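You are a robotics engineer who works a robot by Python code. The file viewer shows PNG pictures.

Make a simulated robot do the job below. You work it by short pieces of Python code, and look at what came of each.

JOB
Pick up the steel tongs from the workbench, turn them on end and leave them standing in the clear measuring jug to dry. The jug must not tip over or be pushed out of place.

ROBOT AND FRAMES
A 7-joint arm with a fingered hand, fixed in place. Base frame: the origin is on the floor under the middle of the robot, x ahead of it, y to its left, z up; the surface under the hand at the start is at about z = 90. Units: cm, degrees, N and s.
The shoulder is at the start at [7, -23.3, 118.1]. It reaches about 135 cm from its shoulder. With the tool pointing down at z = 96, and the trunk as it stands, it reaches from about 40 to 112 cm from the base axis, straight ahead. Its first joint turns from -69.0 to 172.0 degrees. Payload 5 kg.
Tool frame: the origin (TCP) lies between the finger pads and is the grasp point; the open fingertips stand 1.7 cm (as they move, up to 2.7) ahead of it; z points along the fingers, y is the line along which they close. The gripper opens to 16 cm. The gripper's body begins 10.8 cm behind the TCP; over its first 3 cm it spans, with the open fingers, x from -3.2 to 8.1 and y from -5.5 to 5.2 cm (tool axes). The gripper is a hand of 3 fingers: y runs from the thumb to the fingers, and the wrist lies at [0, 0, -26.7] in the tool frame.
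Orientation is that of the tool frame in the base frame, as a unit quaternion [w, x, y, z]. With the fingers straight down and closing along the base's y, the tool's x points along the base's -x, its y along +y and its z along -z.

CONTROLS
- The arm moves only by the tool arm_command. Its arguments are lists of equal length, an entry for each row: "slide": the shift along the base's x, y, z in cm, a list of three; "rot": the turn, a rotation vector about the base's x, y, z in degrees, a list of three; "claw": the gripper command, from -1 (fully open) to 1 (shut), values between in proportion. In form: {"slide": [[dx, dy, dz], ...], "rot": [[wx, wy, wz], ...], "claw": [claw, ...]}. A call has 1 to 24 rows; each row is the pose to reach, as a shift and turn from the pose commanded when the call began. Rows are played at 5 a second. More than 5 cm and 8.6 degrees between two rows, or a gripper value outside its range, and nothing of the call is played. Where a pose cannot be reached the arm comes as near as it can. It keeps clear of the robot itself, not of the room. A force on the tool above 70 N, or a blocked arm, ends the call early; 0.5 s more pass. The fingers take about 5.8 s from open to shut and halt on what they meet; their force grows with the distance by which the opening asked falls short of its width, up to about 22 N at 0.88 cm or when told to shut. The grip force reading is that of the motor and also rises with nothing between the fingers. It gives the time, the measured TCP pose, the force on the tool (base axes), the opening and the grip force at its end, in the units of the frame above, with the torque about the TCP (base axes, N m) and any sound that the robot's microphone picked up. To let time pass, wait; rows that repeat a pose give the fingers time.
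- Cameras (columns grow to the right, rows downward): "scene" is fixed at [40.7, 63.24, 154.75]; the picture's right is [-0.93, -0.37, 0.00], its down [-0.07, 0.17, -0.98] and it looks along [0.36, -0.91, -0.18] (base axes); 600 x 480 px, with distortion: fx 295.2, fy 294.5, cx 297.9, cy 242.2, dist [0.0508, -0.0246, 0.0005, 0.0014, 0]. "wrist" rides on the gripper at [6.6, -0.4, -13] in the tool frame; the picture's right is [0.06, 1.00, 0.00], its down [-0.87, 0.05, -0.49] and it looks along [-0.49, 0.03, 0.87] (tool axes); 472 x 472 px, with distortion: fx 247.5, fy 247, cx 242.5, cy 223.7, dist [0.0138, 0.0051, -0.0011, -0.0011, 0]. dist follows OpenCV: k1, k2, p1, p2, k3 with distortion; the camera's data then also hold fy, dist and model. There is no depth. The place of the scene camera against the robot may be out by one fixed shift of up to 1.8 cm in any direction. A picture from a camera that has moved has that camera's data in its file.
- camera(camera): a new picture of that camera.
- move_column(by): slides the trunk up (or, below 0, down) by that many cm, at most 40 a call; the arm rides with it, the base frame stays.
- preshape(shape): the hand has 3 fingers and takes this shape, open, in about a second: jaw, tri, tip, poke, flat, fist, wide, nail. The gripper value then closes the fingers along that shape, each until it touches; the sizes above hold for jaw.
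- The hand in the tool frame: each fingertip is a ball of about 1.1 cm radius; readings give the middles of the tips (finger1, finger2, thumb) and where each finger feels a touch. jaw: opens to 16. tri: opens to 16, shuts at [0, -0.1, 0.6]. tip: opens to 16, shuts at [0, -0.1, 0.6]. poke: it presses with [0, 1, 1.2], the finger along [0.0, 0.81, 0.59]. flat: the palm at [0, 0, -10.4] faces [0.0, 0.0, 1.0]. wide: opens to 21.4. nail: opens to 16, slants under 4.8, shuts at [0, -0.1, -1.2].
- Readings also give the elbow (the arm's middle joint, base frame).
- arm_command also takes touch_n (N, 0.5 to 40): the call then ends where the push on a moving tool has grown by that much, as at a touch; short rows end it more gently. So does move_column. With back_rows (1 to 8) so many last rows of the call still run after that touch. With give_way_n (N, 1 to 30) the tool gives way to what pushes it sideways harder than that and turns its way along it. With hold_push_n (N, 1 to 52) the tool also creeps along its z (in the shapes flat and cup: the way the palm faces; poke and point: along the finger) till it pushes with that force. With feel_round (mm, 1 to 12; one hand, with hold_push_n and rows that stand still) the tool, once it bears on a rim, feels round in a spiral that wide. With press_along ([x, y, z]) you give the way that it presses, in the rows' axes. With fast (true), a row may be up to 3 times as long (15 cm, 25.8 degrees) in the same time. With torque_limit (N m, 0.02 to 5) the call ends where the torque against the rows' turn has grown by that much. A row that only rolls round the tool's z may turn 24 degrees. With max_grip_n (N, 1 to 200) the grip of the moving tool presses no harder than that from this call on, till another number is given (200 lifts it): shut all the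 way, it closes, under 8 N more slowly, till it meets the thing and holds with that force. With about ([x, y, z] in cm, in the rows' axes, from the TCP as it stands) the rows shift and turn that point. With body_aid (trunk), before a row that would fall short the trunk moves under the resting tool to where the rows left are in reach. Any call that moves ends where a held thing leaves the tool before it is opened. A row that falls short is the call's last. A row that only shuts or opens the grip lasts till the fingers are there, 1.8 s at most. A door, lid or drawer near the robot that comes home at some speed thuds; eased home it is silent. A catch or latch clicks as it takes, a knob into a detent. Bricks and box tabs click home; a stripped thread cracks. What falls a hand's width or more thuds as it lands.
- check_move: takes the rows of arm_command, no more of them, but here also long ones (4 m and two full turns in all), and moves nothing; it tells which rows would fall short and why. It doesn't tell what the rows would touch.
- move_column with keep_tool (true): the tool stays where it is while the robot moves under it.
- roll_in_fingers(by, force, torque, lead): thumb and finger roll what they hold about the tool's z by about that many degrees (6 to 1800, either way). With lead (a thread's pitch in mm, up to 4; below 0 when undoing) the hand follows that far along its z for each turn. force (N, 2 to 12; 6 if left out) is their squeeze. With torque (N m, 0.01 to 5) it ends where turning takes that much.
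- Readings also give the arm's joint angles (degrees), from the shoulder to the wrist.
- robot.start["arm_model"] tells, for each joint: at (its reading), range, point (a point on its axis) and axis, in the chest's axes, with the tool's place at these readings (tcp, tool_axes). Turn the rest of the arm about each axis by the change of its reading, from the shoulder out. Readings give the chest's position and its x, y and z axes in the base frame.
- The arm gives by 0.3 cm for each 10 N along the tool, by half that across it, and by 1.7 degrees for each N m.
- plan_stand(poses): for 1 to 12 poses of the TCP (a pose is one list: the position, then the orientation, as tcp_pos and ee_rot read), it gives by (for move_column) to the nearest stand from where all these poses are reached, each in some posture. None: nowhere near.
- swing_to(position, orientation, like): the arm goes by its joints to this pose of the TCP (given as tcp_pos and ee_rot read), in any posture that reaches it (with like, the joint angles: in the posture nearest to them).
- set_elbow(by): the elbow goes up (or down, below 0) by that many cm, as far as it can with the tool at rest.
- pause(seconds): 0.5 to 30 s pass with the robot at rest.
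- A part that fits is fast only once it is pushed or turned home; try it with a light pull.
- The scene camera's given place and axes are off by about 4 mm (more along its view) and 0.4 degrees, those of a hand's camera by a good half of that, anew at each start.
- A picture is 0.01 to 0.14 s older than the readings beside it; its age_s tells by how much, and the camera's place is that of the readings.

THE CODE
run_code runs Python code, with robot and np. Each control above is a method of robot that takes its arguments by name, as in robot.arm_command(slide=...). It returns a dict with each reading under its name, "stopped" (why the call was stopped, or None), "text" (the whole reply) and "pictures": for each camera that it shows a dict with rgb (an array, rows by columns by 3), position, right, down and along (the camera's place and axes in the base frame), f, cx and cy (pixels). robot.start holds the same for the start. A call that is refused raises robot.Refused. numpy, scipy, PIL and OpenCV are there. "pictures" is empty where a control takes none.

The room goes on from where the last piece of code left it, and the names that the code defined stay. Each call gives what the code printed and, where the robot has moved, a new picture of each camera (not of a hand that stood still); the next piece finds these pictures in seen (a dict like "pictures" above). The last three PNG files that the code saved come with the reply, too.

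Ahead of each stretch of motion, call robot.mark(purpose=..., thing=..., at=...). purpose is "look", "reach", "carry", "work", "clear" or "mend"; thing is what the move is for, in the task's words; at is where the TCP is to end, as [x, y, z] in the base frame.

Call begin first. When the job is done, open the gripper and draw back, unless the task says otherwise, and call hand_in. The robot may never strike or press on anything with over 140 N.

Request:
begin()

```text
The code runs in /workdir/runs/start0.
clock: 0.0
tcp_pos: [44.35, -57.49, 125.53]
ee_rot: [-0.001, 0.0, 1.0, 0.0]
ft_force: [0.0, -0.4, 0.5]
wrist_torque: [-0.02, 0.01, -0.02]
width: 15.98
grip_force: 0.0
shape: jaw
fingertips: [[1.44, 9.01, 0.66], [-1.55, 8.95, 0.78], [-0.02, -9.2, 0.53]]
joint angles: [14.6, 137.3, 1.4, 116.2, -83.6, 48.9, 23.3]
elbow: [0.27, -61.33, 159.05]
trunk travel left (down, up): [-57.1, 36.9]
chest position: [0.05, -0.62, 118.11]
chest axes: [[1.0, 0.0, -0.0014], [0.0, 1.0, 0.0052], [0.0014, -0.0052, 1.0]]
at 0 s; pictures: scene, wrist
```

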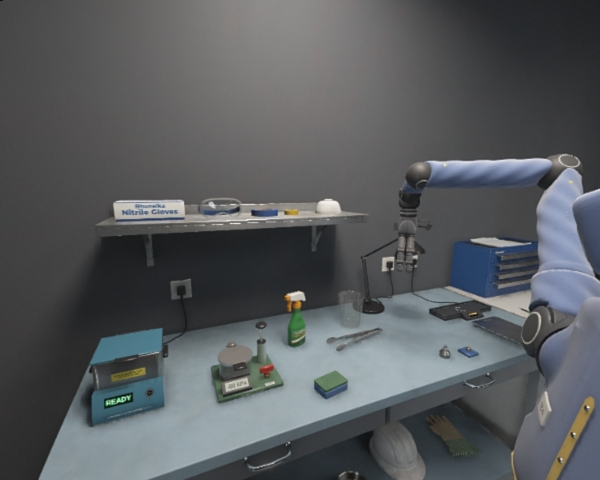

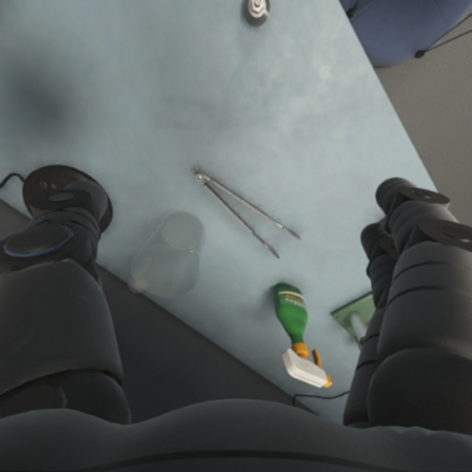

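```python
import numpy as np, cv2
from PIL import Image
S=robot.start
print({k:v for k,v in S.items() if k not in('pictures',)})
for k,p in S['pictures'].items():
    print(k,{a:b for a,b in p.items() if a!='rgb'})
def crop(p,box,s,name):
    im=Image.fromarray(p['rgb']).crop(box)
    im=im.resize((im.width*s,im.height*s),Image.BICUBIC); im.save(name)
crop(S['pictures']['scene'],(270,260,430,380),7,'a.png')
crop(S['pictures']['wrist'],(110,150,330,320),5,'b.png')
```

```text
{'stopped': None, 'text': 'clock: 0.0\ntcp_pos: [44.35, -57.49, 125.53]\nee_rot: [-0.001, 0.0, 1.0, 0.0]\nft_force: [0.0, -0.4, 0.5]\nwrist_torque: [-0.02, 0.01, -0.02]\nwidth: 15.98\ngrip_force: 0.0\nshape: jaw\nfingertips: [[1.44, 9.01, 0.66], [-1.55, 8.95, 0.78], [-0.02, -9.2, 0.53]]\njoint angles: [14.6, 137.3, 1.4, 116.2, -83.6, 48.9, 23.3]\nelbow: [0.27, -61.33, 159.05]\ntrunk travel left (down, up): [-57.1, 36.9]\nchest position: [0.05, -0.62, 118.11]\nchest axes: [[1.0, 0.0, -0.0014], [0.0, 1.0, 0.0052], [0.0014, -0.0052, 1.0]]', 'clock': 0.0, 'tcp_pos': [44.35, -57.49, 125.53], 'ee_rot': [-0.001, 0.0, 1.0, 0.0], 'ft_force': [0.0, -0.4, 0.5], 'wrist_torque': [-0.02, 0.01, -0.02], 'width': 15.98, 'grip_force': 0.0, 'shape': 'jaw', 'fingertips': [[1.44, 9.01, 0.66], [-1.55, 8.95, 0.78], [-0.02, -9.2, 0.53]], 'joint angles': [14.6, 137.3, 1.4, 116.2, -83.6, 48.9, 23.3], 'elbow': [0.27, -61.33, 159.05], 'trunk travel left (down, up)': [-57.1, 36.9], 'chest position': [0.05, -0.62, 118.11], 'chest axes': [[1.0, 0.0, -0.0014], [0.0, 1.0, 0.0052], [0.0014, -0.0052, 1.0]], 'arm_model': {'at': [14.6, 137.3, 1.39, 116.21, -83.64, 48.92, 23.26], 'range': [[-66.0, 170.0], [-23.0, 147.0], [-147.0, 147.0], [2.0, 144.0], [-84.0, 84.0], [-115.0, 115.0], [-172.0, 172.0]], 'point': [[6.83, -13.91, 0.14], [6.83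, -22.71, 0.18], [3.69, -34.07, 12.22], [-0.01, -60.51, 41.32], [41.1, -49.39, 41.05], [43.92, -55.98, 34.93], [43.93, -56.03, 29.43]], 'axis': [[0.0, -1.0, 0.0052], [-0.9673, -0.0013, -0.2535], [-0.1863, -0.6744, 0.7145], [-0.1953, 0.7381, 0.6458], [0.258, -0.5966, 0.7599], [0.9187, 0.3948, -0.002], [0.0019, -0.0094, -1.0]], 'slides': [False, False, False, False, False, False, False], 'tcp': [43.97, -56.23, 8.25], 'tool_axes': [[-1.0, 0.0, -0.0019], [0.0, 1.0, -0.0094], [0.0019, -0.0094, -1.0]]}}
scene {'position': array([ 40.7 ,  63.24, 154.75]), 'right': array([-0.9287, -0.3709,  0.    ]), 'down': array([-0.067 ,  0.1678, -0.9835]), 'along': array([ 0.3648, -0.9134, -0.1807]), 'f': 295.2, 'cx': 297.9, 'cy': 242.2, 'fy': 294.5, 'dist': array([ 0.0508, -0.0246,  0.0005,  0.0014,  0.    ]), 'model': 'radial', 'age_s': 0.028}
wrist {'position': array([ 37.75, -58.07, 138.64]), 'right': array([-0.0631,  0.998 ,  0.0014]), 'down': array([0.8693, 0.0543, 0.4912]), 'along': array([ 0.4902,  0.0322, -0.8711]), 'f': 247.5, 'cx': 242.5, 'cy': 223.7, 'fy': 247.0, 'dist': array([ 0.0138,  0.0051, -0.0011, -0.0011,  0.    ]), 'model': 'radial', 'age_s': 0.029}
at 0 s; pictures: a.png, b.png
```

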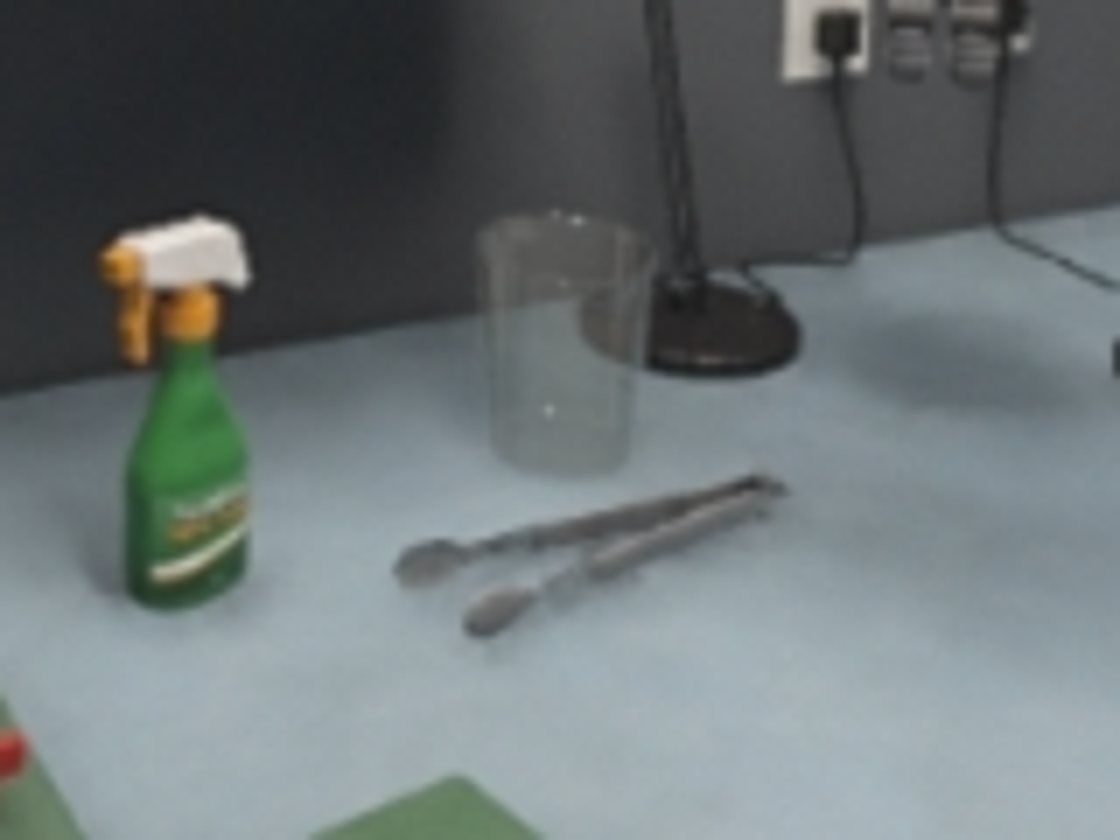

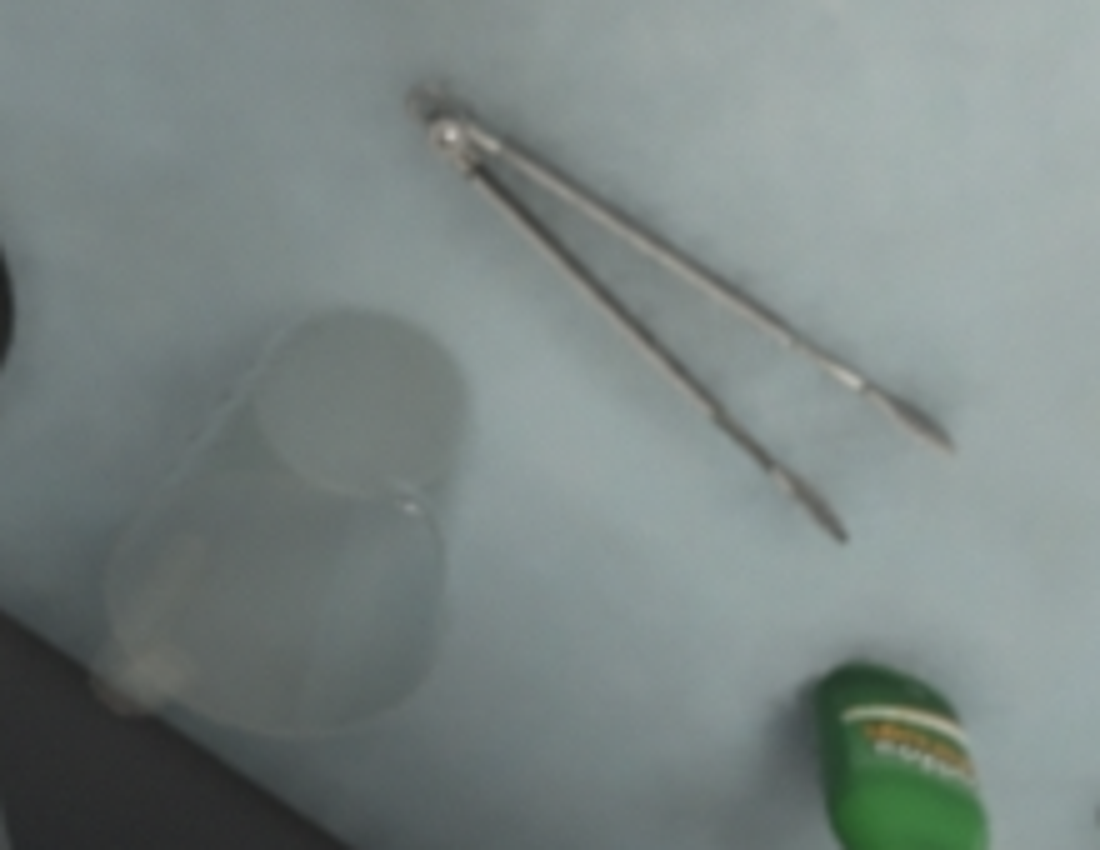

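```python
from scipy.spatial.transform import Rotation as Rot
def Kd(p): return np.array([[p['f'],0,p['cx']],[0,p['fy'],p['cy']],[0,0,1.]]),np.array(p['dist'],float)
def Rc(p): return np.array([p['right'],p['down'],p['along']],float).T
def ray(p,uv):
    K,d=Kd(p); n=cv2.undistortPoints(np.array([[uv]],float),K,d)[0,0]
    v=Rc(p)@np.array([n[0],n[1],1]); return np.array(p['position'],float),v/np.linalg.norm(v)
def onz(p,uv,z):
    o,v=ray(p,uv); return o+v*(z-o[2])/v[2]
def proj(p,X):
    K,d=Kd(p); X=np.atleast_2d(np.array(X,float)); Y=(X-p['position'])@Rc(p)
    return cv2.projectPoints(Y,np.zeros(3),np.zeros(3),K,d)[0][:,0]
def tri(obs):
    A=np.zeros((3,3));b=np.zeros(3);rs=[ray(p,uv) for p,uv in obs]
    for o,v in rs:
        M=np.eye(3)-np.outer(v,v);A+=M;b+=M@o
    X=np.linalg.solve(A,b)
    return X,[round(float(np.linalg.norm(np.cross(X-o,v))),2) for o,v in rs]
sc0=S['pictures']['scene'];w0=S['pictures']['wrist']
a=lambda x,y:(270+(x+.5)/7-.5,260+(y+.5)/7-.5)
b=lambda x,y:(110+(x+.5)/5-.5,150+(y+.5)/5-.5)
np.set_printoptions(precision=2,suppress=True)
for n,s,w in [('hinge',a(757,482),b(449,133)),('tipfar',a(395,570),b(847,542)),('tipnear',a(465,625),b(955,450)),('ring',a(788,490),b(412,92)),('jugbase',a(560,447),b(362,402)),('jugrim',a(565,243),b(275,602))]:
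    print(n,tri([(sc0,s),(w0,w)]),onz(sc0,s,90),onz(w0,w,90))
print('lamp',tri([(sc0,a(690,325)),(w0,(68,200))]))
print('spraytop',tri([(sc0,a(180,235)),(w0,(305,372))]))
print('bell',tri([(sc0,(445,351)),(w0,(257,8))]))
for uv in [(340,0),(440,200)]: print('edge',onz(w0,uv,90))
for uv in [(100,263),(290,395)]: print('wall',onz(w0,uv,90))
crop(sc0,(0,130,600,480),3,'a.png')
crop(w0,(0,0,472,472),2,'b.png')
```

```text
hinge (array([ 53.62, -65.29,  92.62]), [0.06, 0.06]) [ 54.11 -70.66  90.  ] [ 54.59 -65.71  90.  ]
tipfar (array([ 72.42, -47.21,  91.98]), [0.25, 0.25]) [ 73.14 -50.4   90.  ] [ 74.21 -46.74  90.  ]
tipnear (array([ 67.09, -43.03,  91.85]), [0.24, 0.24]) [ 67.61 -45.93  90.  ] [ 68.55 -42.42  90.  ]
ring (array([ 52.08, -66.76,  91.82]), [0.32, 0.32]) [ 52.09 -70.29  90.  ] [ 52.98 -67.14  90.  ]
jugbase (array([ 67.2 , -69.81,  90.52]), [0.11, 0.11]) [ 67.29 -70.75  90.  ] [ 67.64 -69.96  90.  ]
jugrim (array([ 67.03, -69.83, 105.  ]), [0.2, 0.2]) [  75.25 -110.43   90.  ] [ 79.72 -74.97  90.  ]
lamp (array([ 61.56, -92.88,  91.07]), [0.35, 0.35])
spraytop (array([ 84.28, -43.38, 112.03]), [0.34, 0.34])
bell (array([ 27.95, -56.49,  92.39]), [0.46, 0.46])
edge [ 26.35 -44.26  90.  ]
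edge [ 56.76 -14.71  90.  ]
wall [ 78.43 -90.52  90.  ]
wall [136.26 -34.26  90.  ]
at 0 s; pictures: a.png, b.png
```

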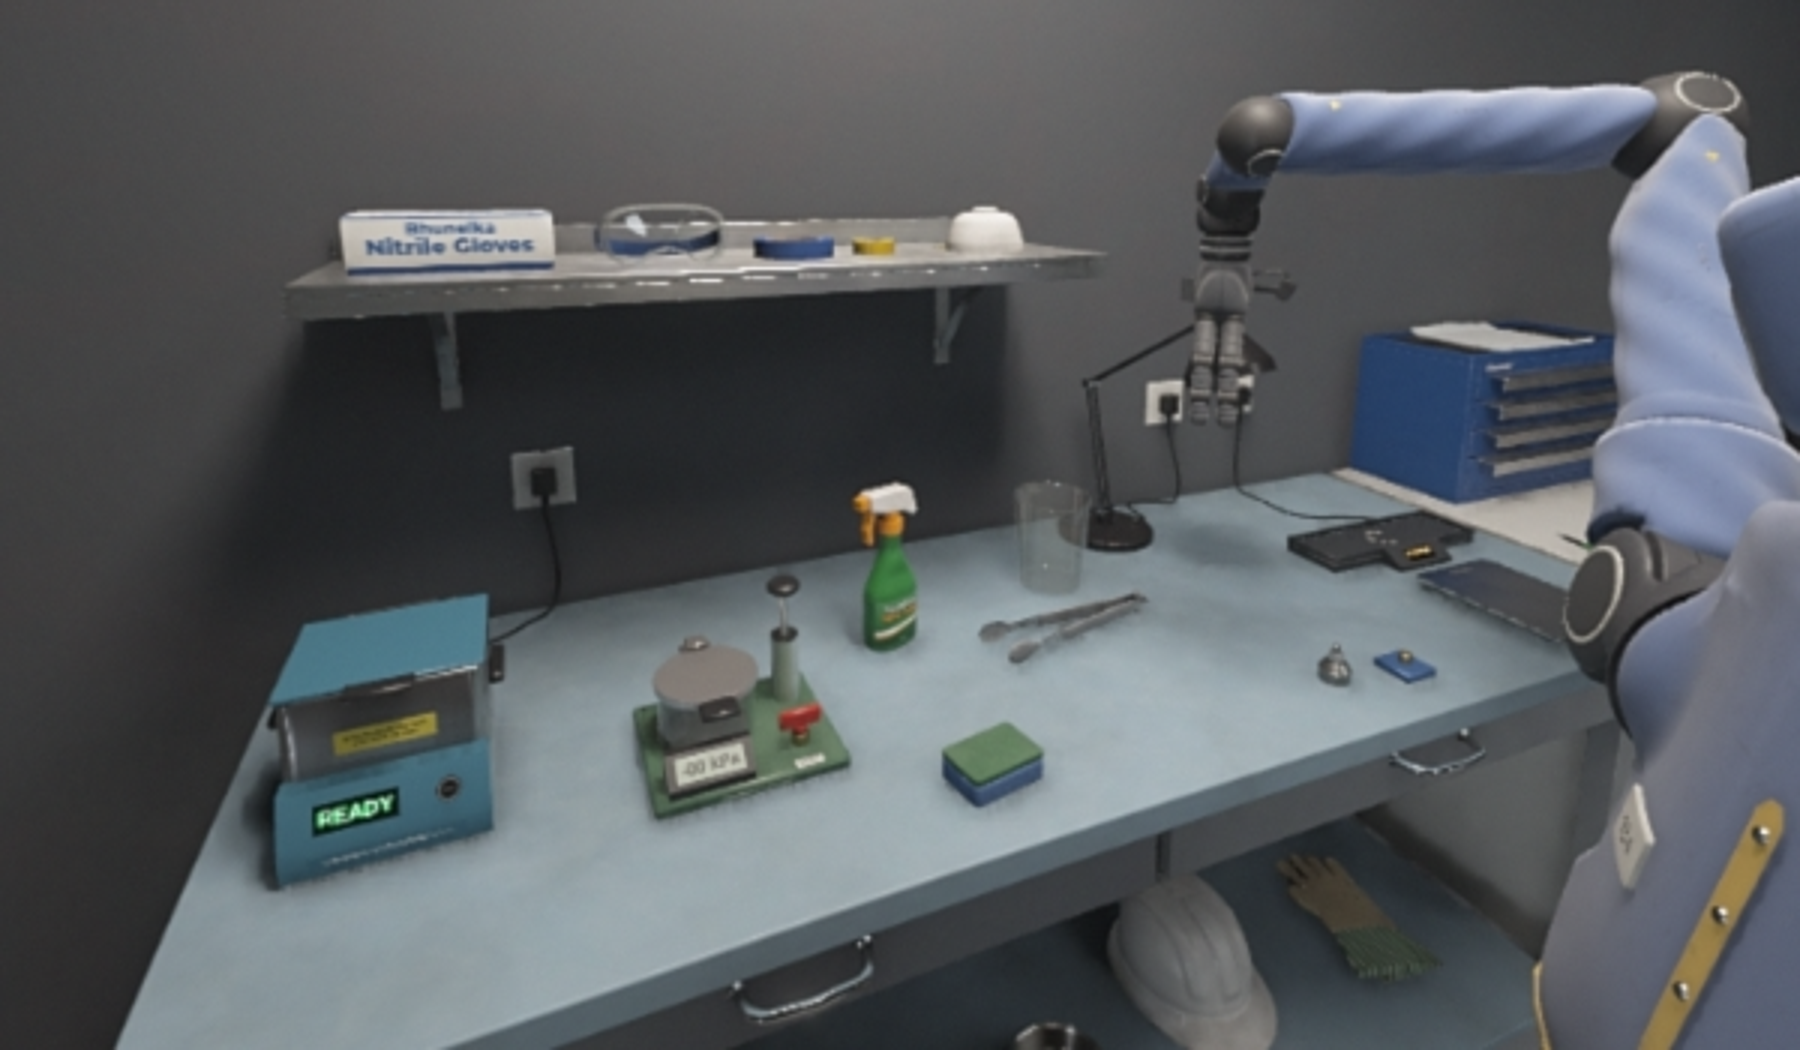

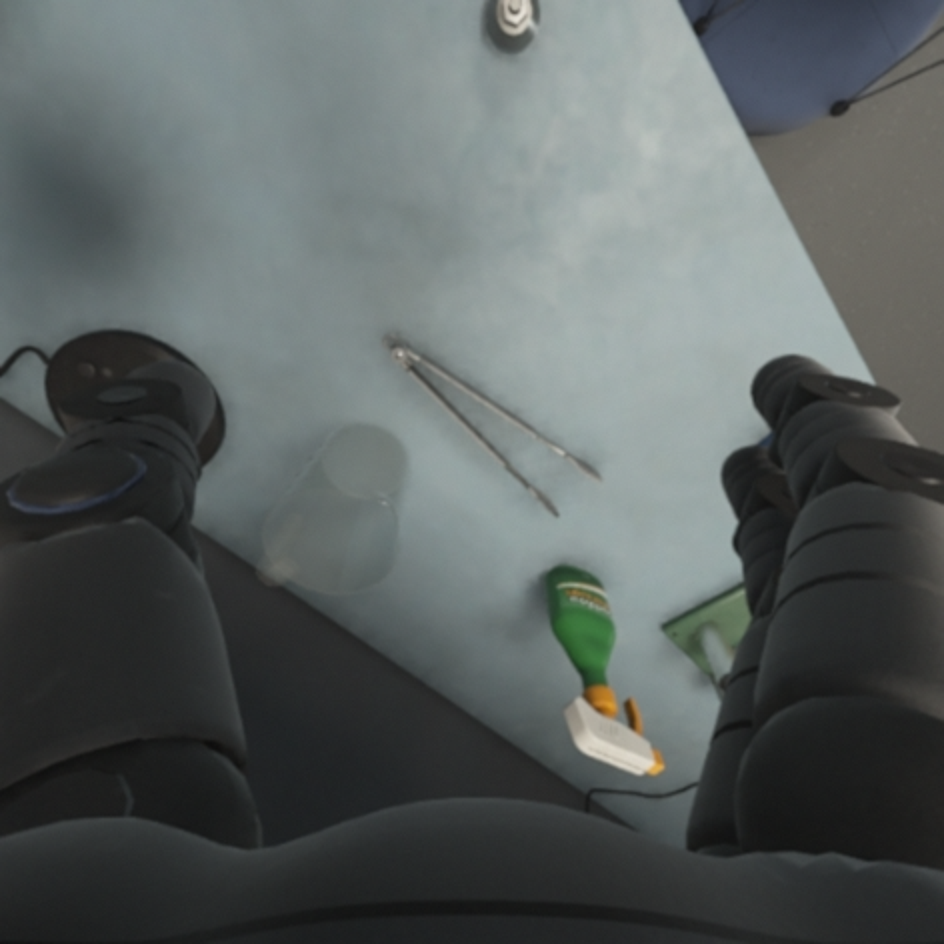

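```python
def avg(cam,n=8):
    ps=[robot.camera(camera=cam)['pictures'][cam] for _ in range(n)]
    p=dict(ps[-1]); p['f32']=np.mean([q['rgb'].astype(np.float32) for q in ps],0); p['rgb']=p['f32'].round().astype(np.uint8); return p
def view(p,box,s,name,curves=(),pts=(),lo=1,hi=99):
    im=p.get('f32',p['rgb'].astype(np.float32))[box[1]:box[3],box[0]:box[2]]
    l,h=np.percentile(im,lo),np.percentile(im,hi)
    im=cv2.resize(im,None,fx=s,fy=s,interpolation=cv2.INTER_CUBIC)
    im=np.ascontiguousarray(np.clip((im-l)/(h-l)*255,0,255).astype(np.uint8))
    T=lambda X:((proj(p,X)-np.array(box[:2])+.5)*s-.5)
    for c in curves:
        for q in T(c): cv2.circle(im,tuple(int(round(v)) for v in q),1,(255,0,0),-1)
    for c in pts:
        for q in T(c): cv2.circle(im,tuple(int(round(v)) for v in q),4,(255,255,0),1)
    Image.fromarray(im).save(name)
def circ(c,r,n=60):
    t=np.linspace(0,2*np.pi,n,endpoint=False); return np.array(c)+np.c_[r*np.cos(t),r*np.sin(t),0*t]
sc0=avg('scene');w0=avg('wrist')
cs=[circ([67.15,-69.8,90.3],4.75),circ([67.1,-69.8,105],5.8)]
view(sc0,(325,280,385,340),16,'a.png',cs)
view(w0,(115,195,225,310),9,'b.png',cs,lo=12)
nw=np.array([0.697,-0.717,0]);tw=np.array([0.717,0.697,0])
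def onplane(p,uv,n,d):
    o,v=ray(p,uv); return o+v*(d-n@o)/(n@v)
for n,uv,d in [('bracket',(314,250),119.6),('shelf back L',(111,217),119.6),('socket',(388,264),119.6),('shelf back R',(338,212),119.6)]:
    X=onplane(sc0,uv,nw,d);print(n,X,X@tw)
for d in (96,98,100,102):
    L=onplane(sc0,(96,226),nw,d);R=onplane(sc0,(368.5,215),nw,d);print(d,L,L@tw,R,R@tw)
print('jug t',np.array([67.2,-69.8,0])@tw,'lamp shadow',onz(w0,(35,100),90))
view(sc0,(290,150,450,320),6,'c.png')
print(robot.camera(camera='scene')['text'])
```

```text
bracket [ 88.97 -80.32 122.81] 7.805346712908066
shelf back L [152.47 -18.59 143.28] 96.36749477862027
socket [  54.36 -113.96  110.51] -40.45601063188538
shelf back R [ 79.08 -89.93 142.26] -5.984523577035723
96 [136.27  -1.42 142.52] 96.71236148021096 [ 61.   -74.6  142.53] -8.259089619461923
98 [137.96  -2.57 142.3 ] 97.12753552959438 [ 61.36 -77.04 142.31] -9.702225529835545
100 [139.65  -3.71 142.09] 97.54270957897782 [ 61.72 -79.48 142.1 ] -11.145361440209179
102 [141.34  -4.86 141.87] 97.95788362836127 [ 62.07 -81.92 141.88] -12.588497350582792
jug t -0.4681999999999935 lamp shadow [ 42.82 -93.64  90.  ]
taken
at 0 s; pictures: a.png, b.png, c.png
```

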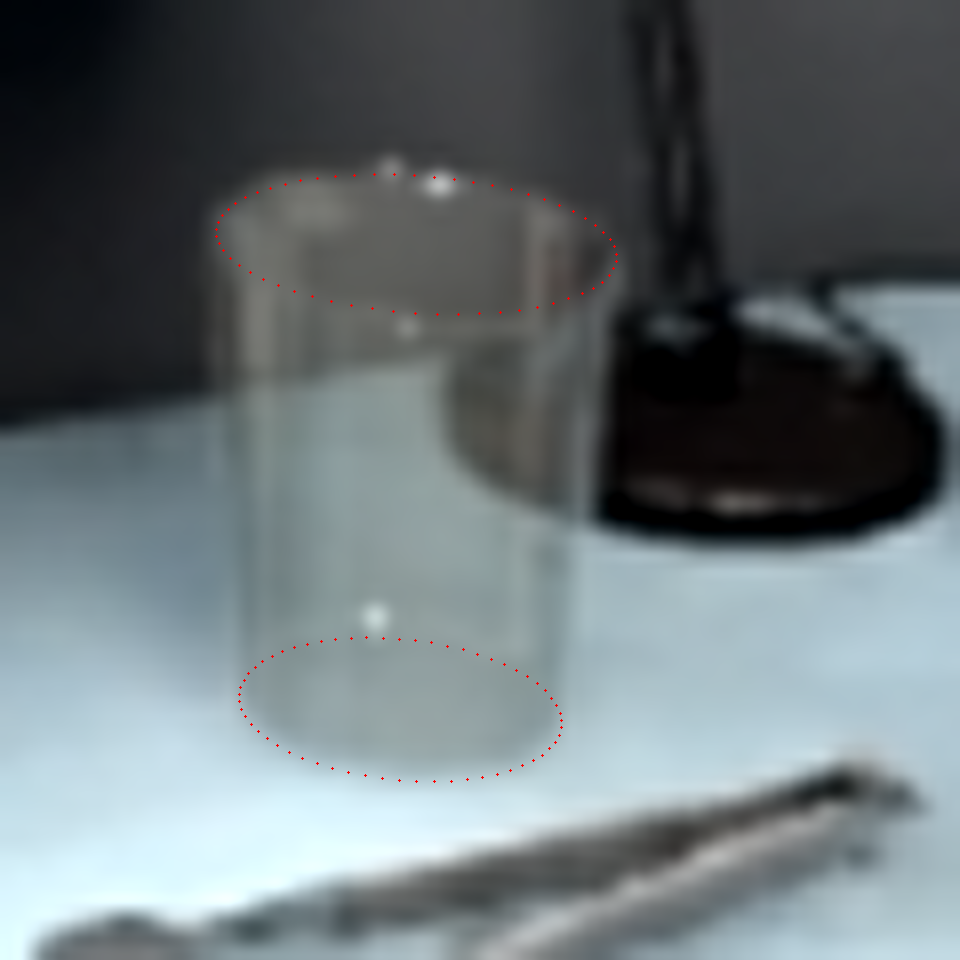

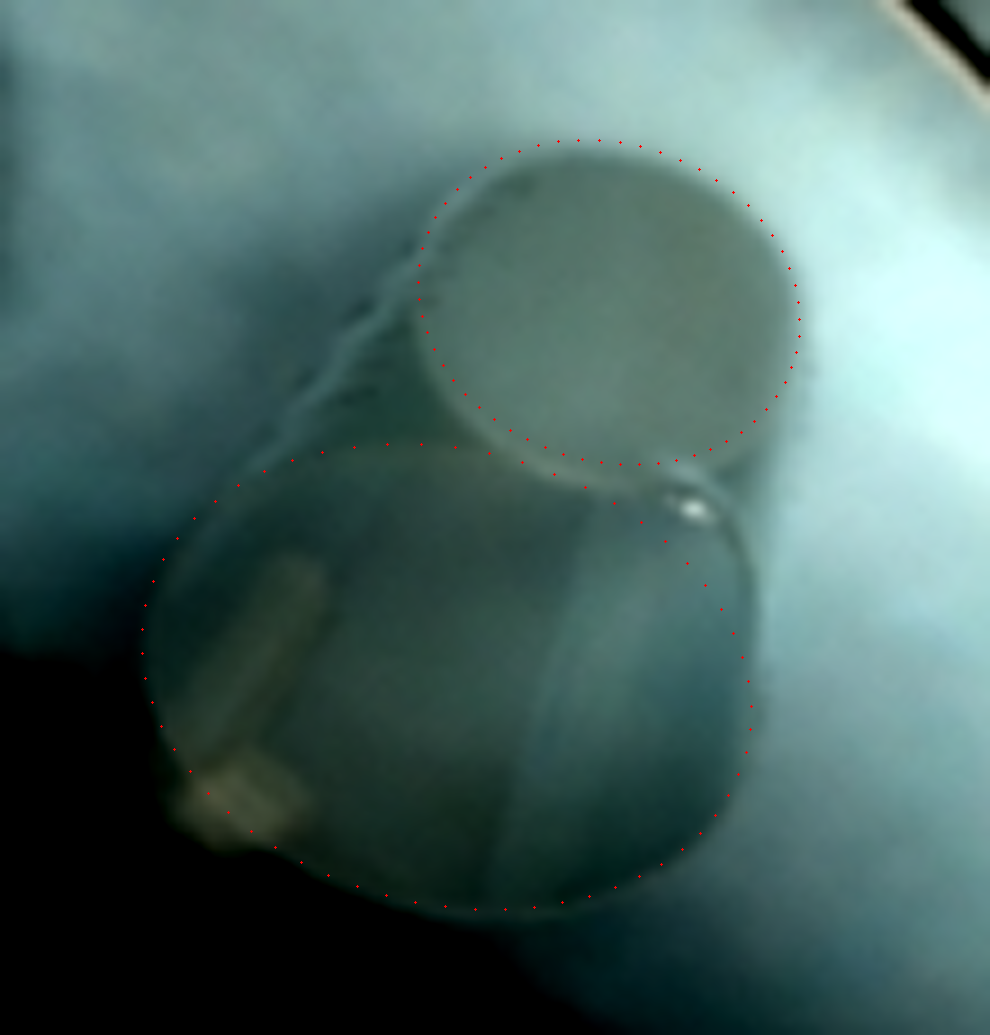

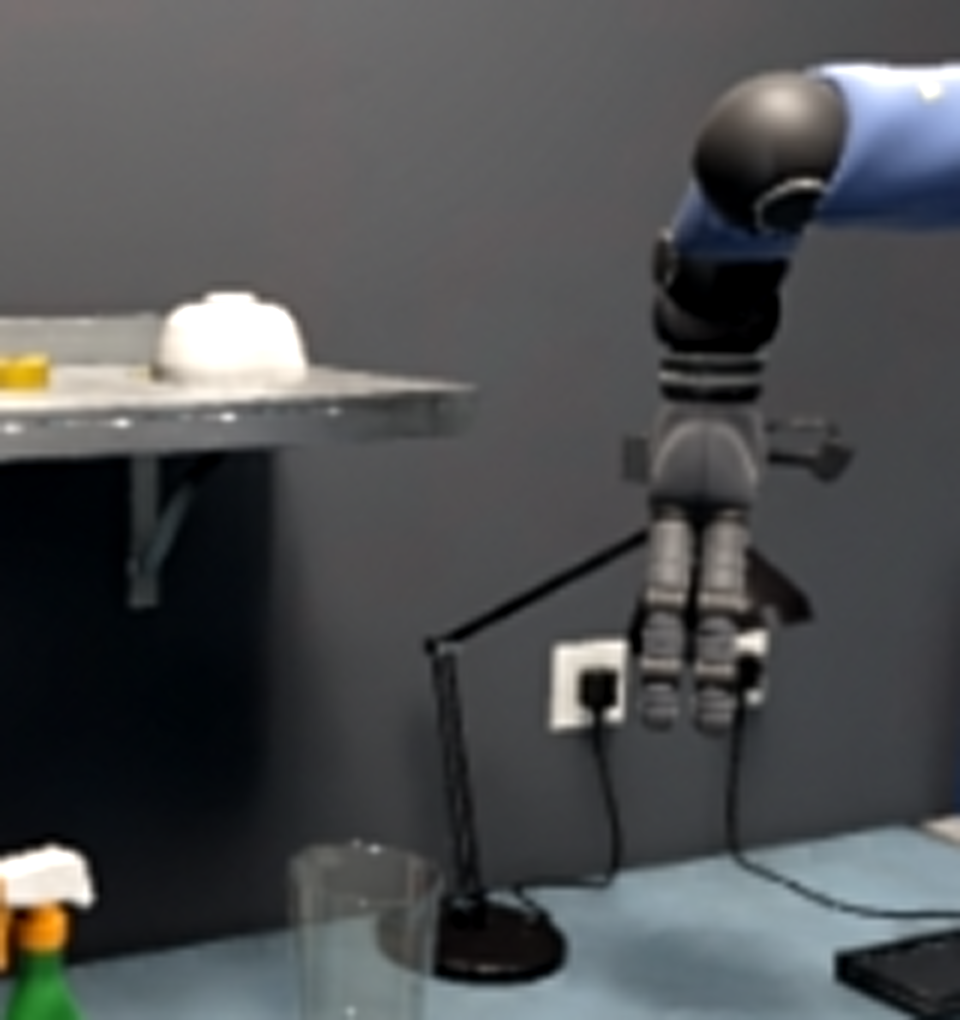

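```python
lb=onplane(sc0,(150.5,265),nw,119.6);rb=onplane(sc0,(313.7,250.5),nw,119.6);print(lb,rb,lb@tw,rb@tw)
for d in (86,88,90,92,94,96):
    L=onplane(sc0,(95.5,226),nw,d);R=onplane(sc0,(368.5,214),nw,d);U=onplane(sc0,(368,222.5),nw,d);print(d,round(L@tw-lb@tw,1),round(rb@tw-R@tw,1),R,round(R@tw,1),U[2])
print('spout',onz(w0,(115+722/9-.5,195+505/9-.5),105))
def Rq(q): return Rot.from_quat([q[1],q[2],q[3],q[0]])
def qR(R): q=R.as_quat(); return [q[3],q[0],q[1],q[2]]
def Rxz(x,z):
    x=np.array(x,float);z=np.array(z,float);z/=np.linalg.norm(z);x-=z*(x@z);x/=np.linalg.norm(x);return Rot.from_matrix(np.c_[x,np.cross(z,x),z])
az=lambda a:np.array([np.cos(np.radians(a)),np.sin(np.radians(a)),0])
Z=np.array([0,0,1.])
cp=np.array(S['tcp_pos']);cR=Rq(S['ee_rot'])
def rows(poses): return dict(slide=[list(map(float,p-cp)) for p,R in poses],rot=[list(map(float,(R*cR.inv()).as_rotvec(degrees=True))) for p,R in poses])
Rg=Rxz(-az(51.3),-Z)
def Rh(a,pitch): return Rxz(Z,az(a)*np.cos(np.radians(pitch))-Z*np.sin(np.radians(pitch)))
g=np.array([56.7,-61.4,92.3]);J=np.array([67.2,-69.8,90.3])
for a_ in (-30,-45,-60,-75,-90):
  for pit in (15,-15):
    Rf=Rh(a_,pit); pf=J+Rf.apply([21,0,0])
    P=[(g+[-2,1.5,16],Rg),(g,Rg),(g+[-2,1.5,16],Rg),(np.array([58,-58,126.]),Rh(a_,0)),(J+[0,0,38],Rh(a_,0)),(pf,Rf),(pf-Rf.apply([0,0,12])+[0,0,3],Rf)]
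    r=robot.check_move(**rows(P),claw=[0]*len(P)); print(a_,pit,r['text'])
tips=cp+cR.apply(np.array(S['fingertips']))
view(sc0,(380,200,440,280),12,'a.png',pts=[tips,[w0['position']]])
view(w0,(180,155,315,270),8,'b.png')
view(sc0,(320,318,390,358),16,'c.png')
```

```text
[143.81 -27.01 122.53] [ 89.09 -80.2  122.55] 84.28270811968684 7.976166650354997
86 10.5 9.0 [ 59.22 -62.38 144.03] -1.0 140.4698112177698
88 10.9 10.4 [ 59.58 -64.82 143.82] -2.5 140.19245916493085
90 11.3 11.9 [ 59.94 -67.26 143.61] -3.9 139.9151071120919
92 11.7 13.3 [ 60.29 -69.7  143.41] -5.3 139.63775505925295
94 12.1 14.8 [ 60.65 -72.14 143.2 ] -6.8 139.360403006414
96 12.6 16.2 [ 61.01 -74.58 142.99] -8.2 139.08305095357505
spout [ 62.31 -64.42 105.  ]
-30 15 would fall short: row 4, 5 (row 4: joint 2, 4 at its end (1 is at the shoulder); short by 6.3 cm and 46.0 degrees; another posture of the arm reaches the last pose; with body_aid the robot looks for a place from which the rows are in reach)
fingertips at the last pose, as now bent (base frame): [[58.1, -75.0, 118.1], [57.5, -74.6, 115.2], [66.7, -58.9, 116.7]]
-30 -15 would fall short: row 4, 5, 6, 7 (row 4: joint 2, 4 at its end (1 is at the shoulder); short by 6.3 cm and 46.0 degrees; the last pose is in reach with the trunk moved by 10.0 cm; with body_aid the robot looks for a place from which the rows are in reach)
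fingertips at the last pose, as now bent (base frame): [[48.1, -69.1, 112.3], [48.7, -69.5, 109.4], [57.3, -53.5, 110.8]]
-45 15 would fall short: row 4, 5 (row 4: joint 2, 5 at its end (1 is at the shoulder); short by 7.8 cm and 52.0 degrees; another posture of the arm reaches the last pose; with body_aid the robot looks for a place from which the rows are in reach)
fingertips at the last pose, as now bent (base frame): [[57.1, -72.5, 118.1], [56.5, -71.9, 115.2], [69.6, -59.2, 116.7]]
-45 -15 would fall short: row 4, 5, 6, 7 (row 4: joint 2, 5 at its end (1 is at the shoulder); short by 7.8 cm and 52.0 degrees; the last pose is in reach with the trunk moved by 10.0 cm; with body_aid the robot looks for a place from which the rows are in reach)
fingertips at the last pose, as now bent (base frame): [[48.9, -64.2, 112.3], [49.4, -64.8, 109.4], [61.9, -51.5, 110.8]]
-60 15 would fall short: row 4, 5, 6, 7 (row 4: joint 2, 5 at its end (1 is at the shoulder); short by 9.8 cm and 60.0 degrees; another posture of the arm reaches the last pose; with body_aid the robot looks for a place from which the rows are in reach)
fingertips at the last pose, as now bent (base frame): [[56.7, -69.8, 118.1], [56.3, -69.1, 115.2], [72.2, -60.2, 116.7]]
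-60 -15 would fall short: row 4, 5, 6, 7 (row 4: joint 2, 5 at its end (1 is at the shoulder); short by 9.8 cm and 60.0 degrees; another posture of the arm reaches the last pose; with body_aid the robot looks for a place from which the rows are in reach)
fingertips at the last pose, as now bent (base frame): [[50.9, -59.7, 112.3], [51.3, -60.4, 109.4], [66.8, -50.8, 110.8]]
-75 15 would fall short: row 4, 5, 6, 7 (row 4: joint 2, 5 at its end (1 is at the shoulder); short by 10.8 cm and 63.0 degrees; another posture of the arm reaches the last pose; with body_aid the robot looks for a place from which the rows are in reach)
fingertips at the last pose, as now bent (base frame): [[57.0, -67.1, 118.1], [56.8, -66.4, 115.2], [74.5, -61.8, 116.7]]
-75 -15 would fall short: row 4, 5, 6, 7 (row 4: joint 2, 5 at its end (1 is at the shoulder); short by 10.8 cm and 63.0 degrees; another posture of the arm reaches the last pose; with body_aid the robot looks for a place from which the rows are in reach)
fingertips at the last pose, as now bent (base frame): [[54.0, -55.9, 112.3], [54.2, -56.6, 109.4], [71.7, -51.3, 110.8]]
-90 15 would fall short: row 4, 5, 6, 7 (row 4: joint 2, 5 at its end (1 is at the shoulder); short by 11.6 cm and 63.0 degrees; another posture of the arm reaches the last pose; with body_aid the robot looks for a place from which the rows are in reach)
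fingertips at the last pose, as now bent (base frame): [[58.1, -64.6, 118.1], [58.1, -63.8, 115.2], [76.3, -64.0, 116.7]]
-90 -15 would fall short: row 4, 5, 6, 7 (row 4: joint 2, 5 at its end (1 is at the shoulder); short by 11.6 cm and 63.0 degrees; another posture of the arm reaches the last pose; with body_aid the robot looks for a place from which the rows are in reach)
fingertips at the last pose, as now bent (base frame): [[58.1, -53.0, 112.3], [58.1, -53.7, 109.4], [76.3, -53.2, 110.8]]
at 0 s; pictures: scene, wrist, a.png, b.png, c.png
```

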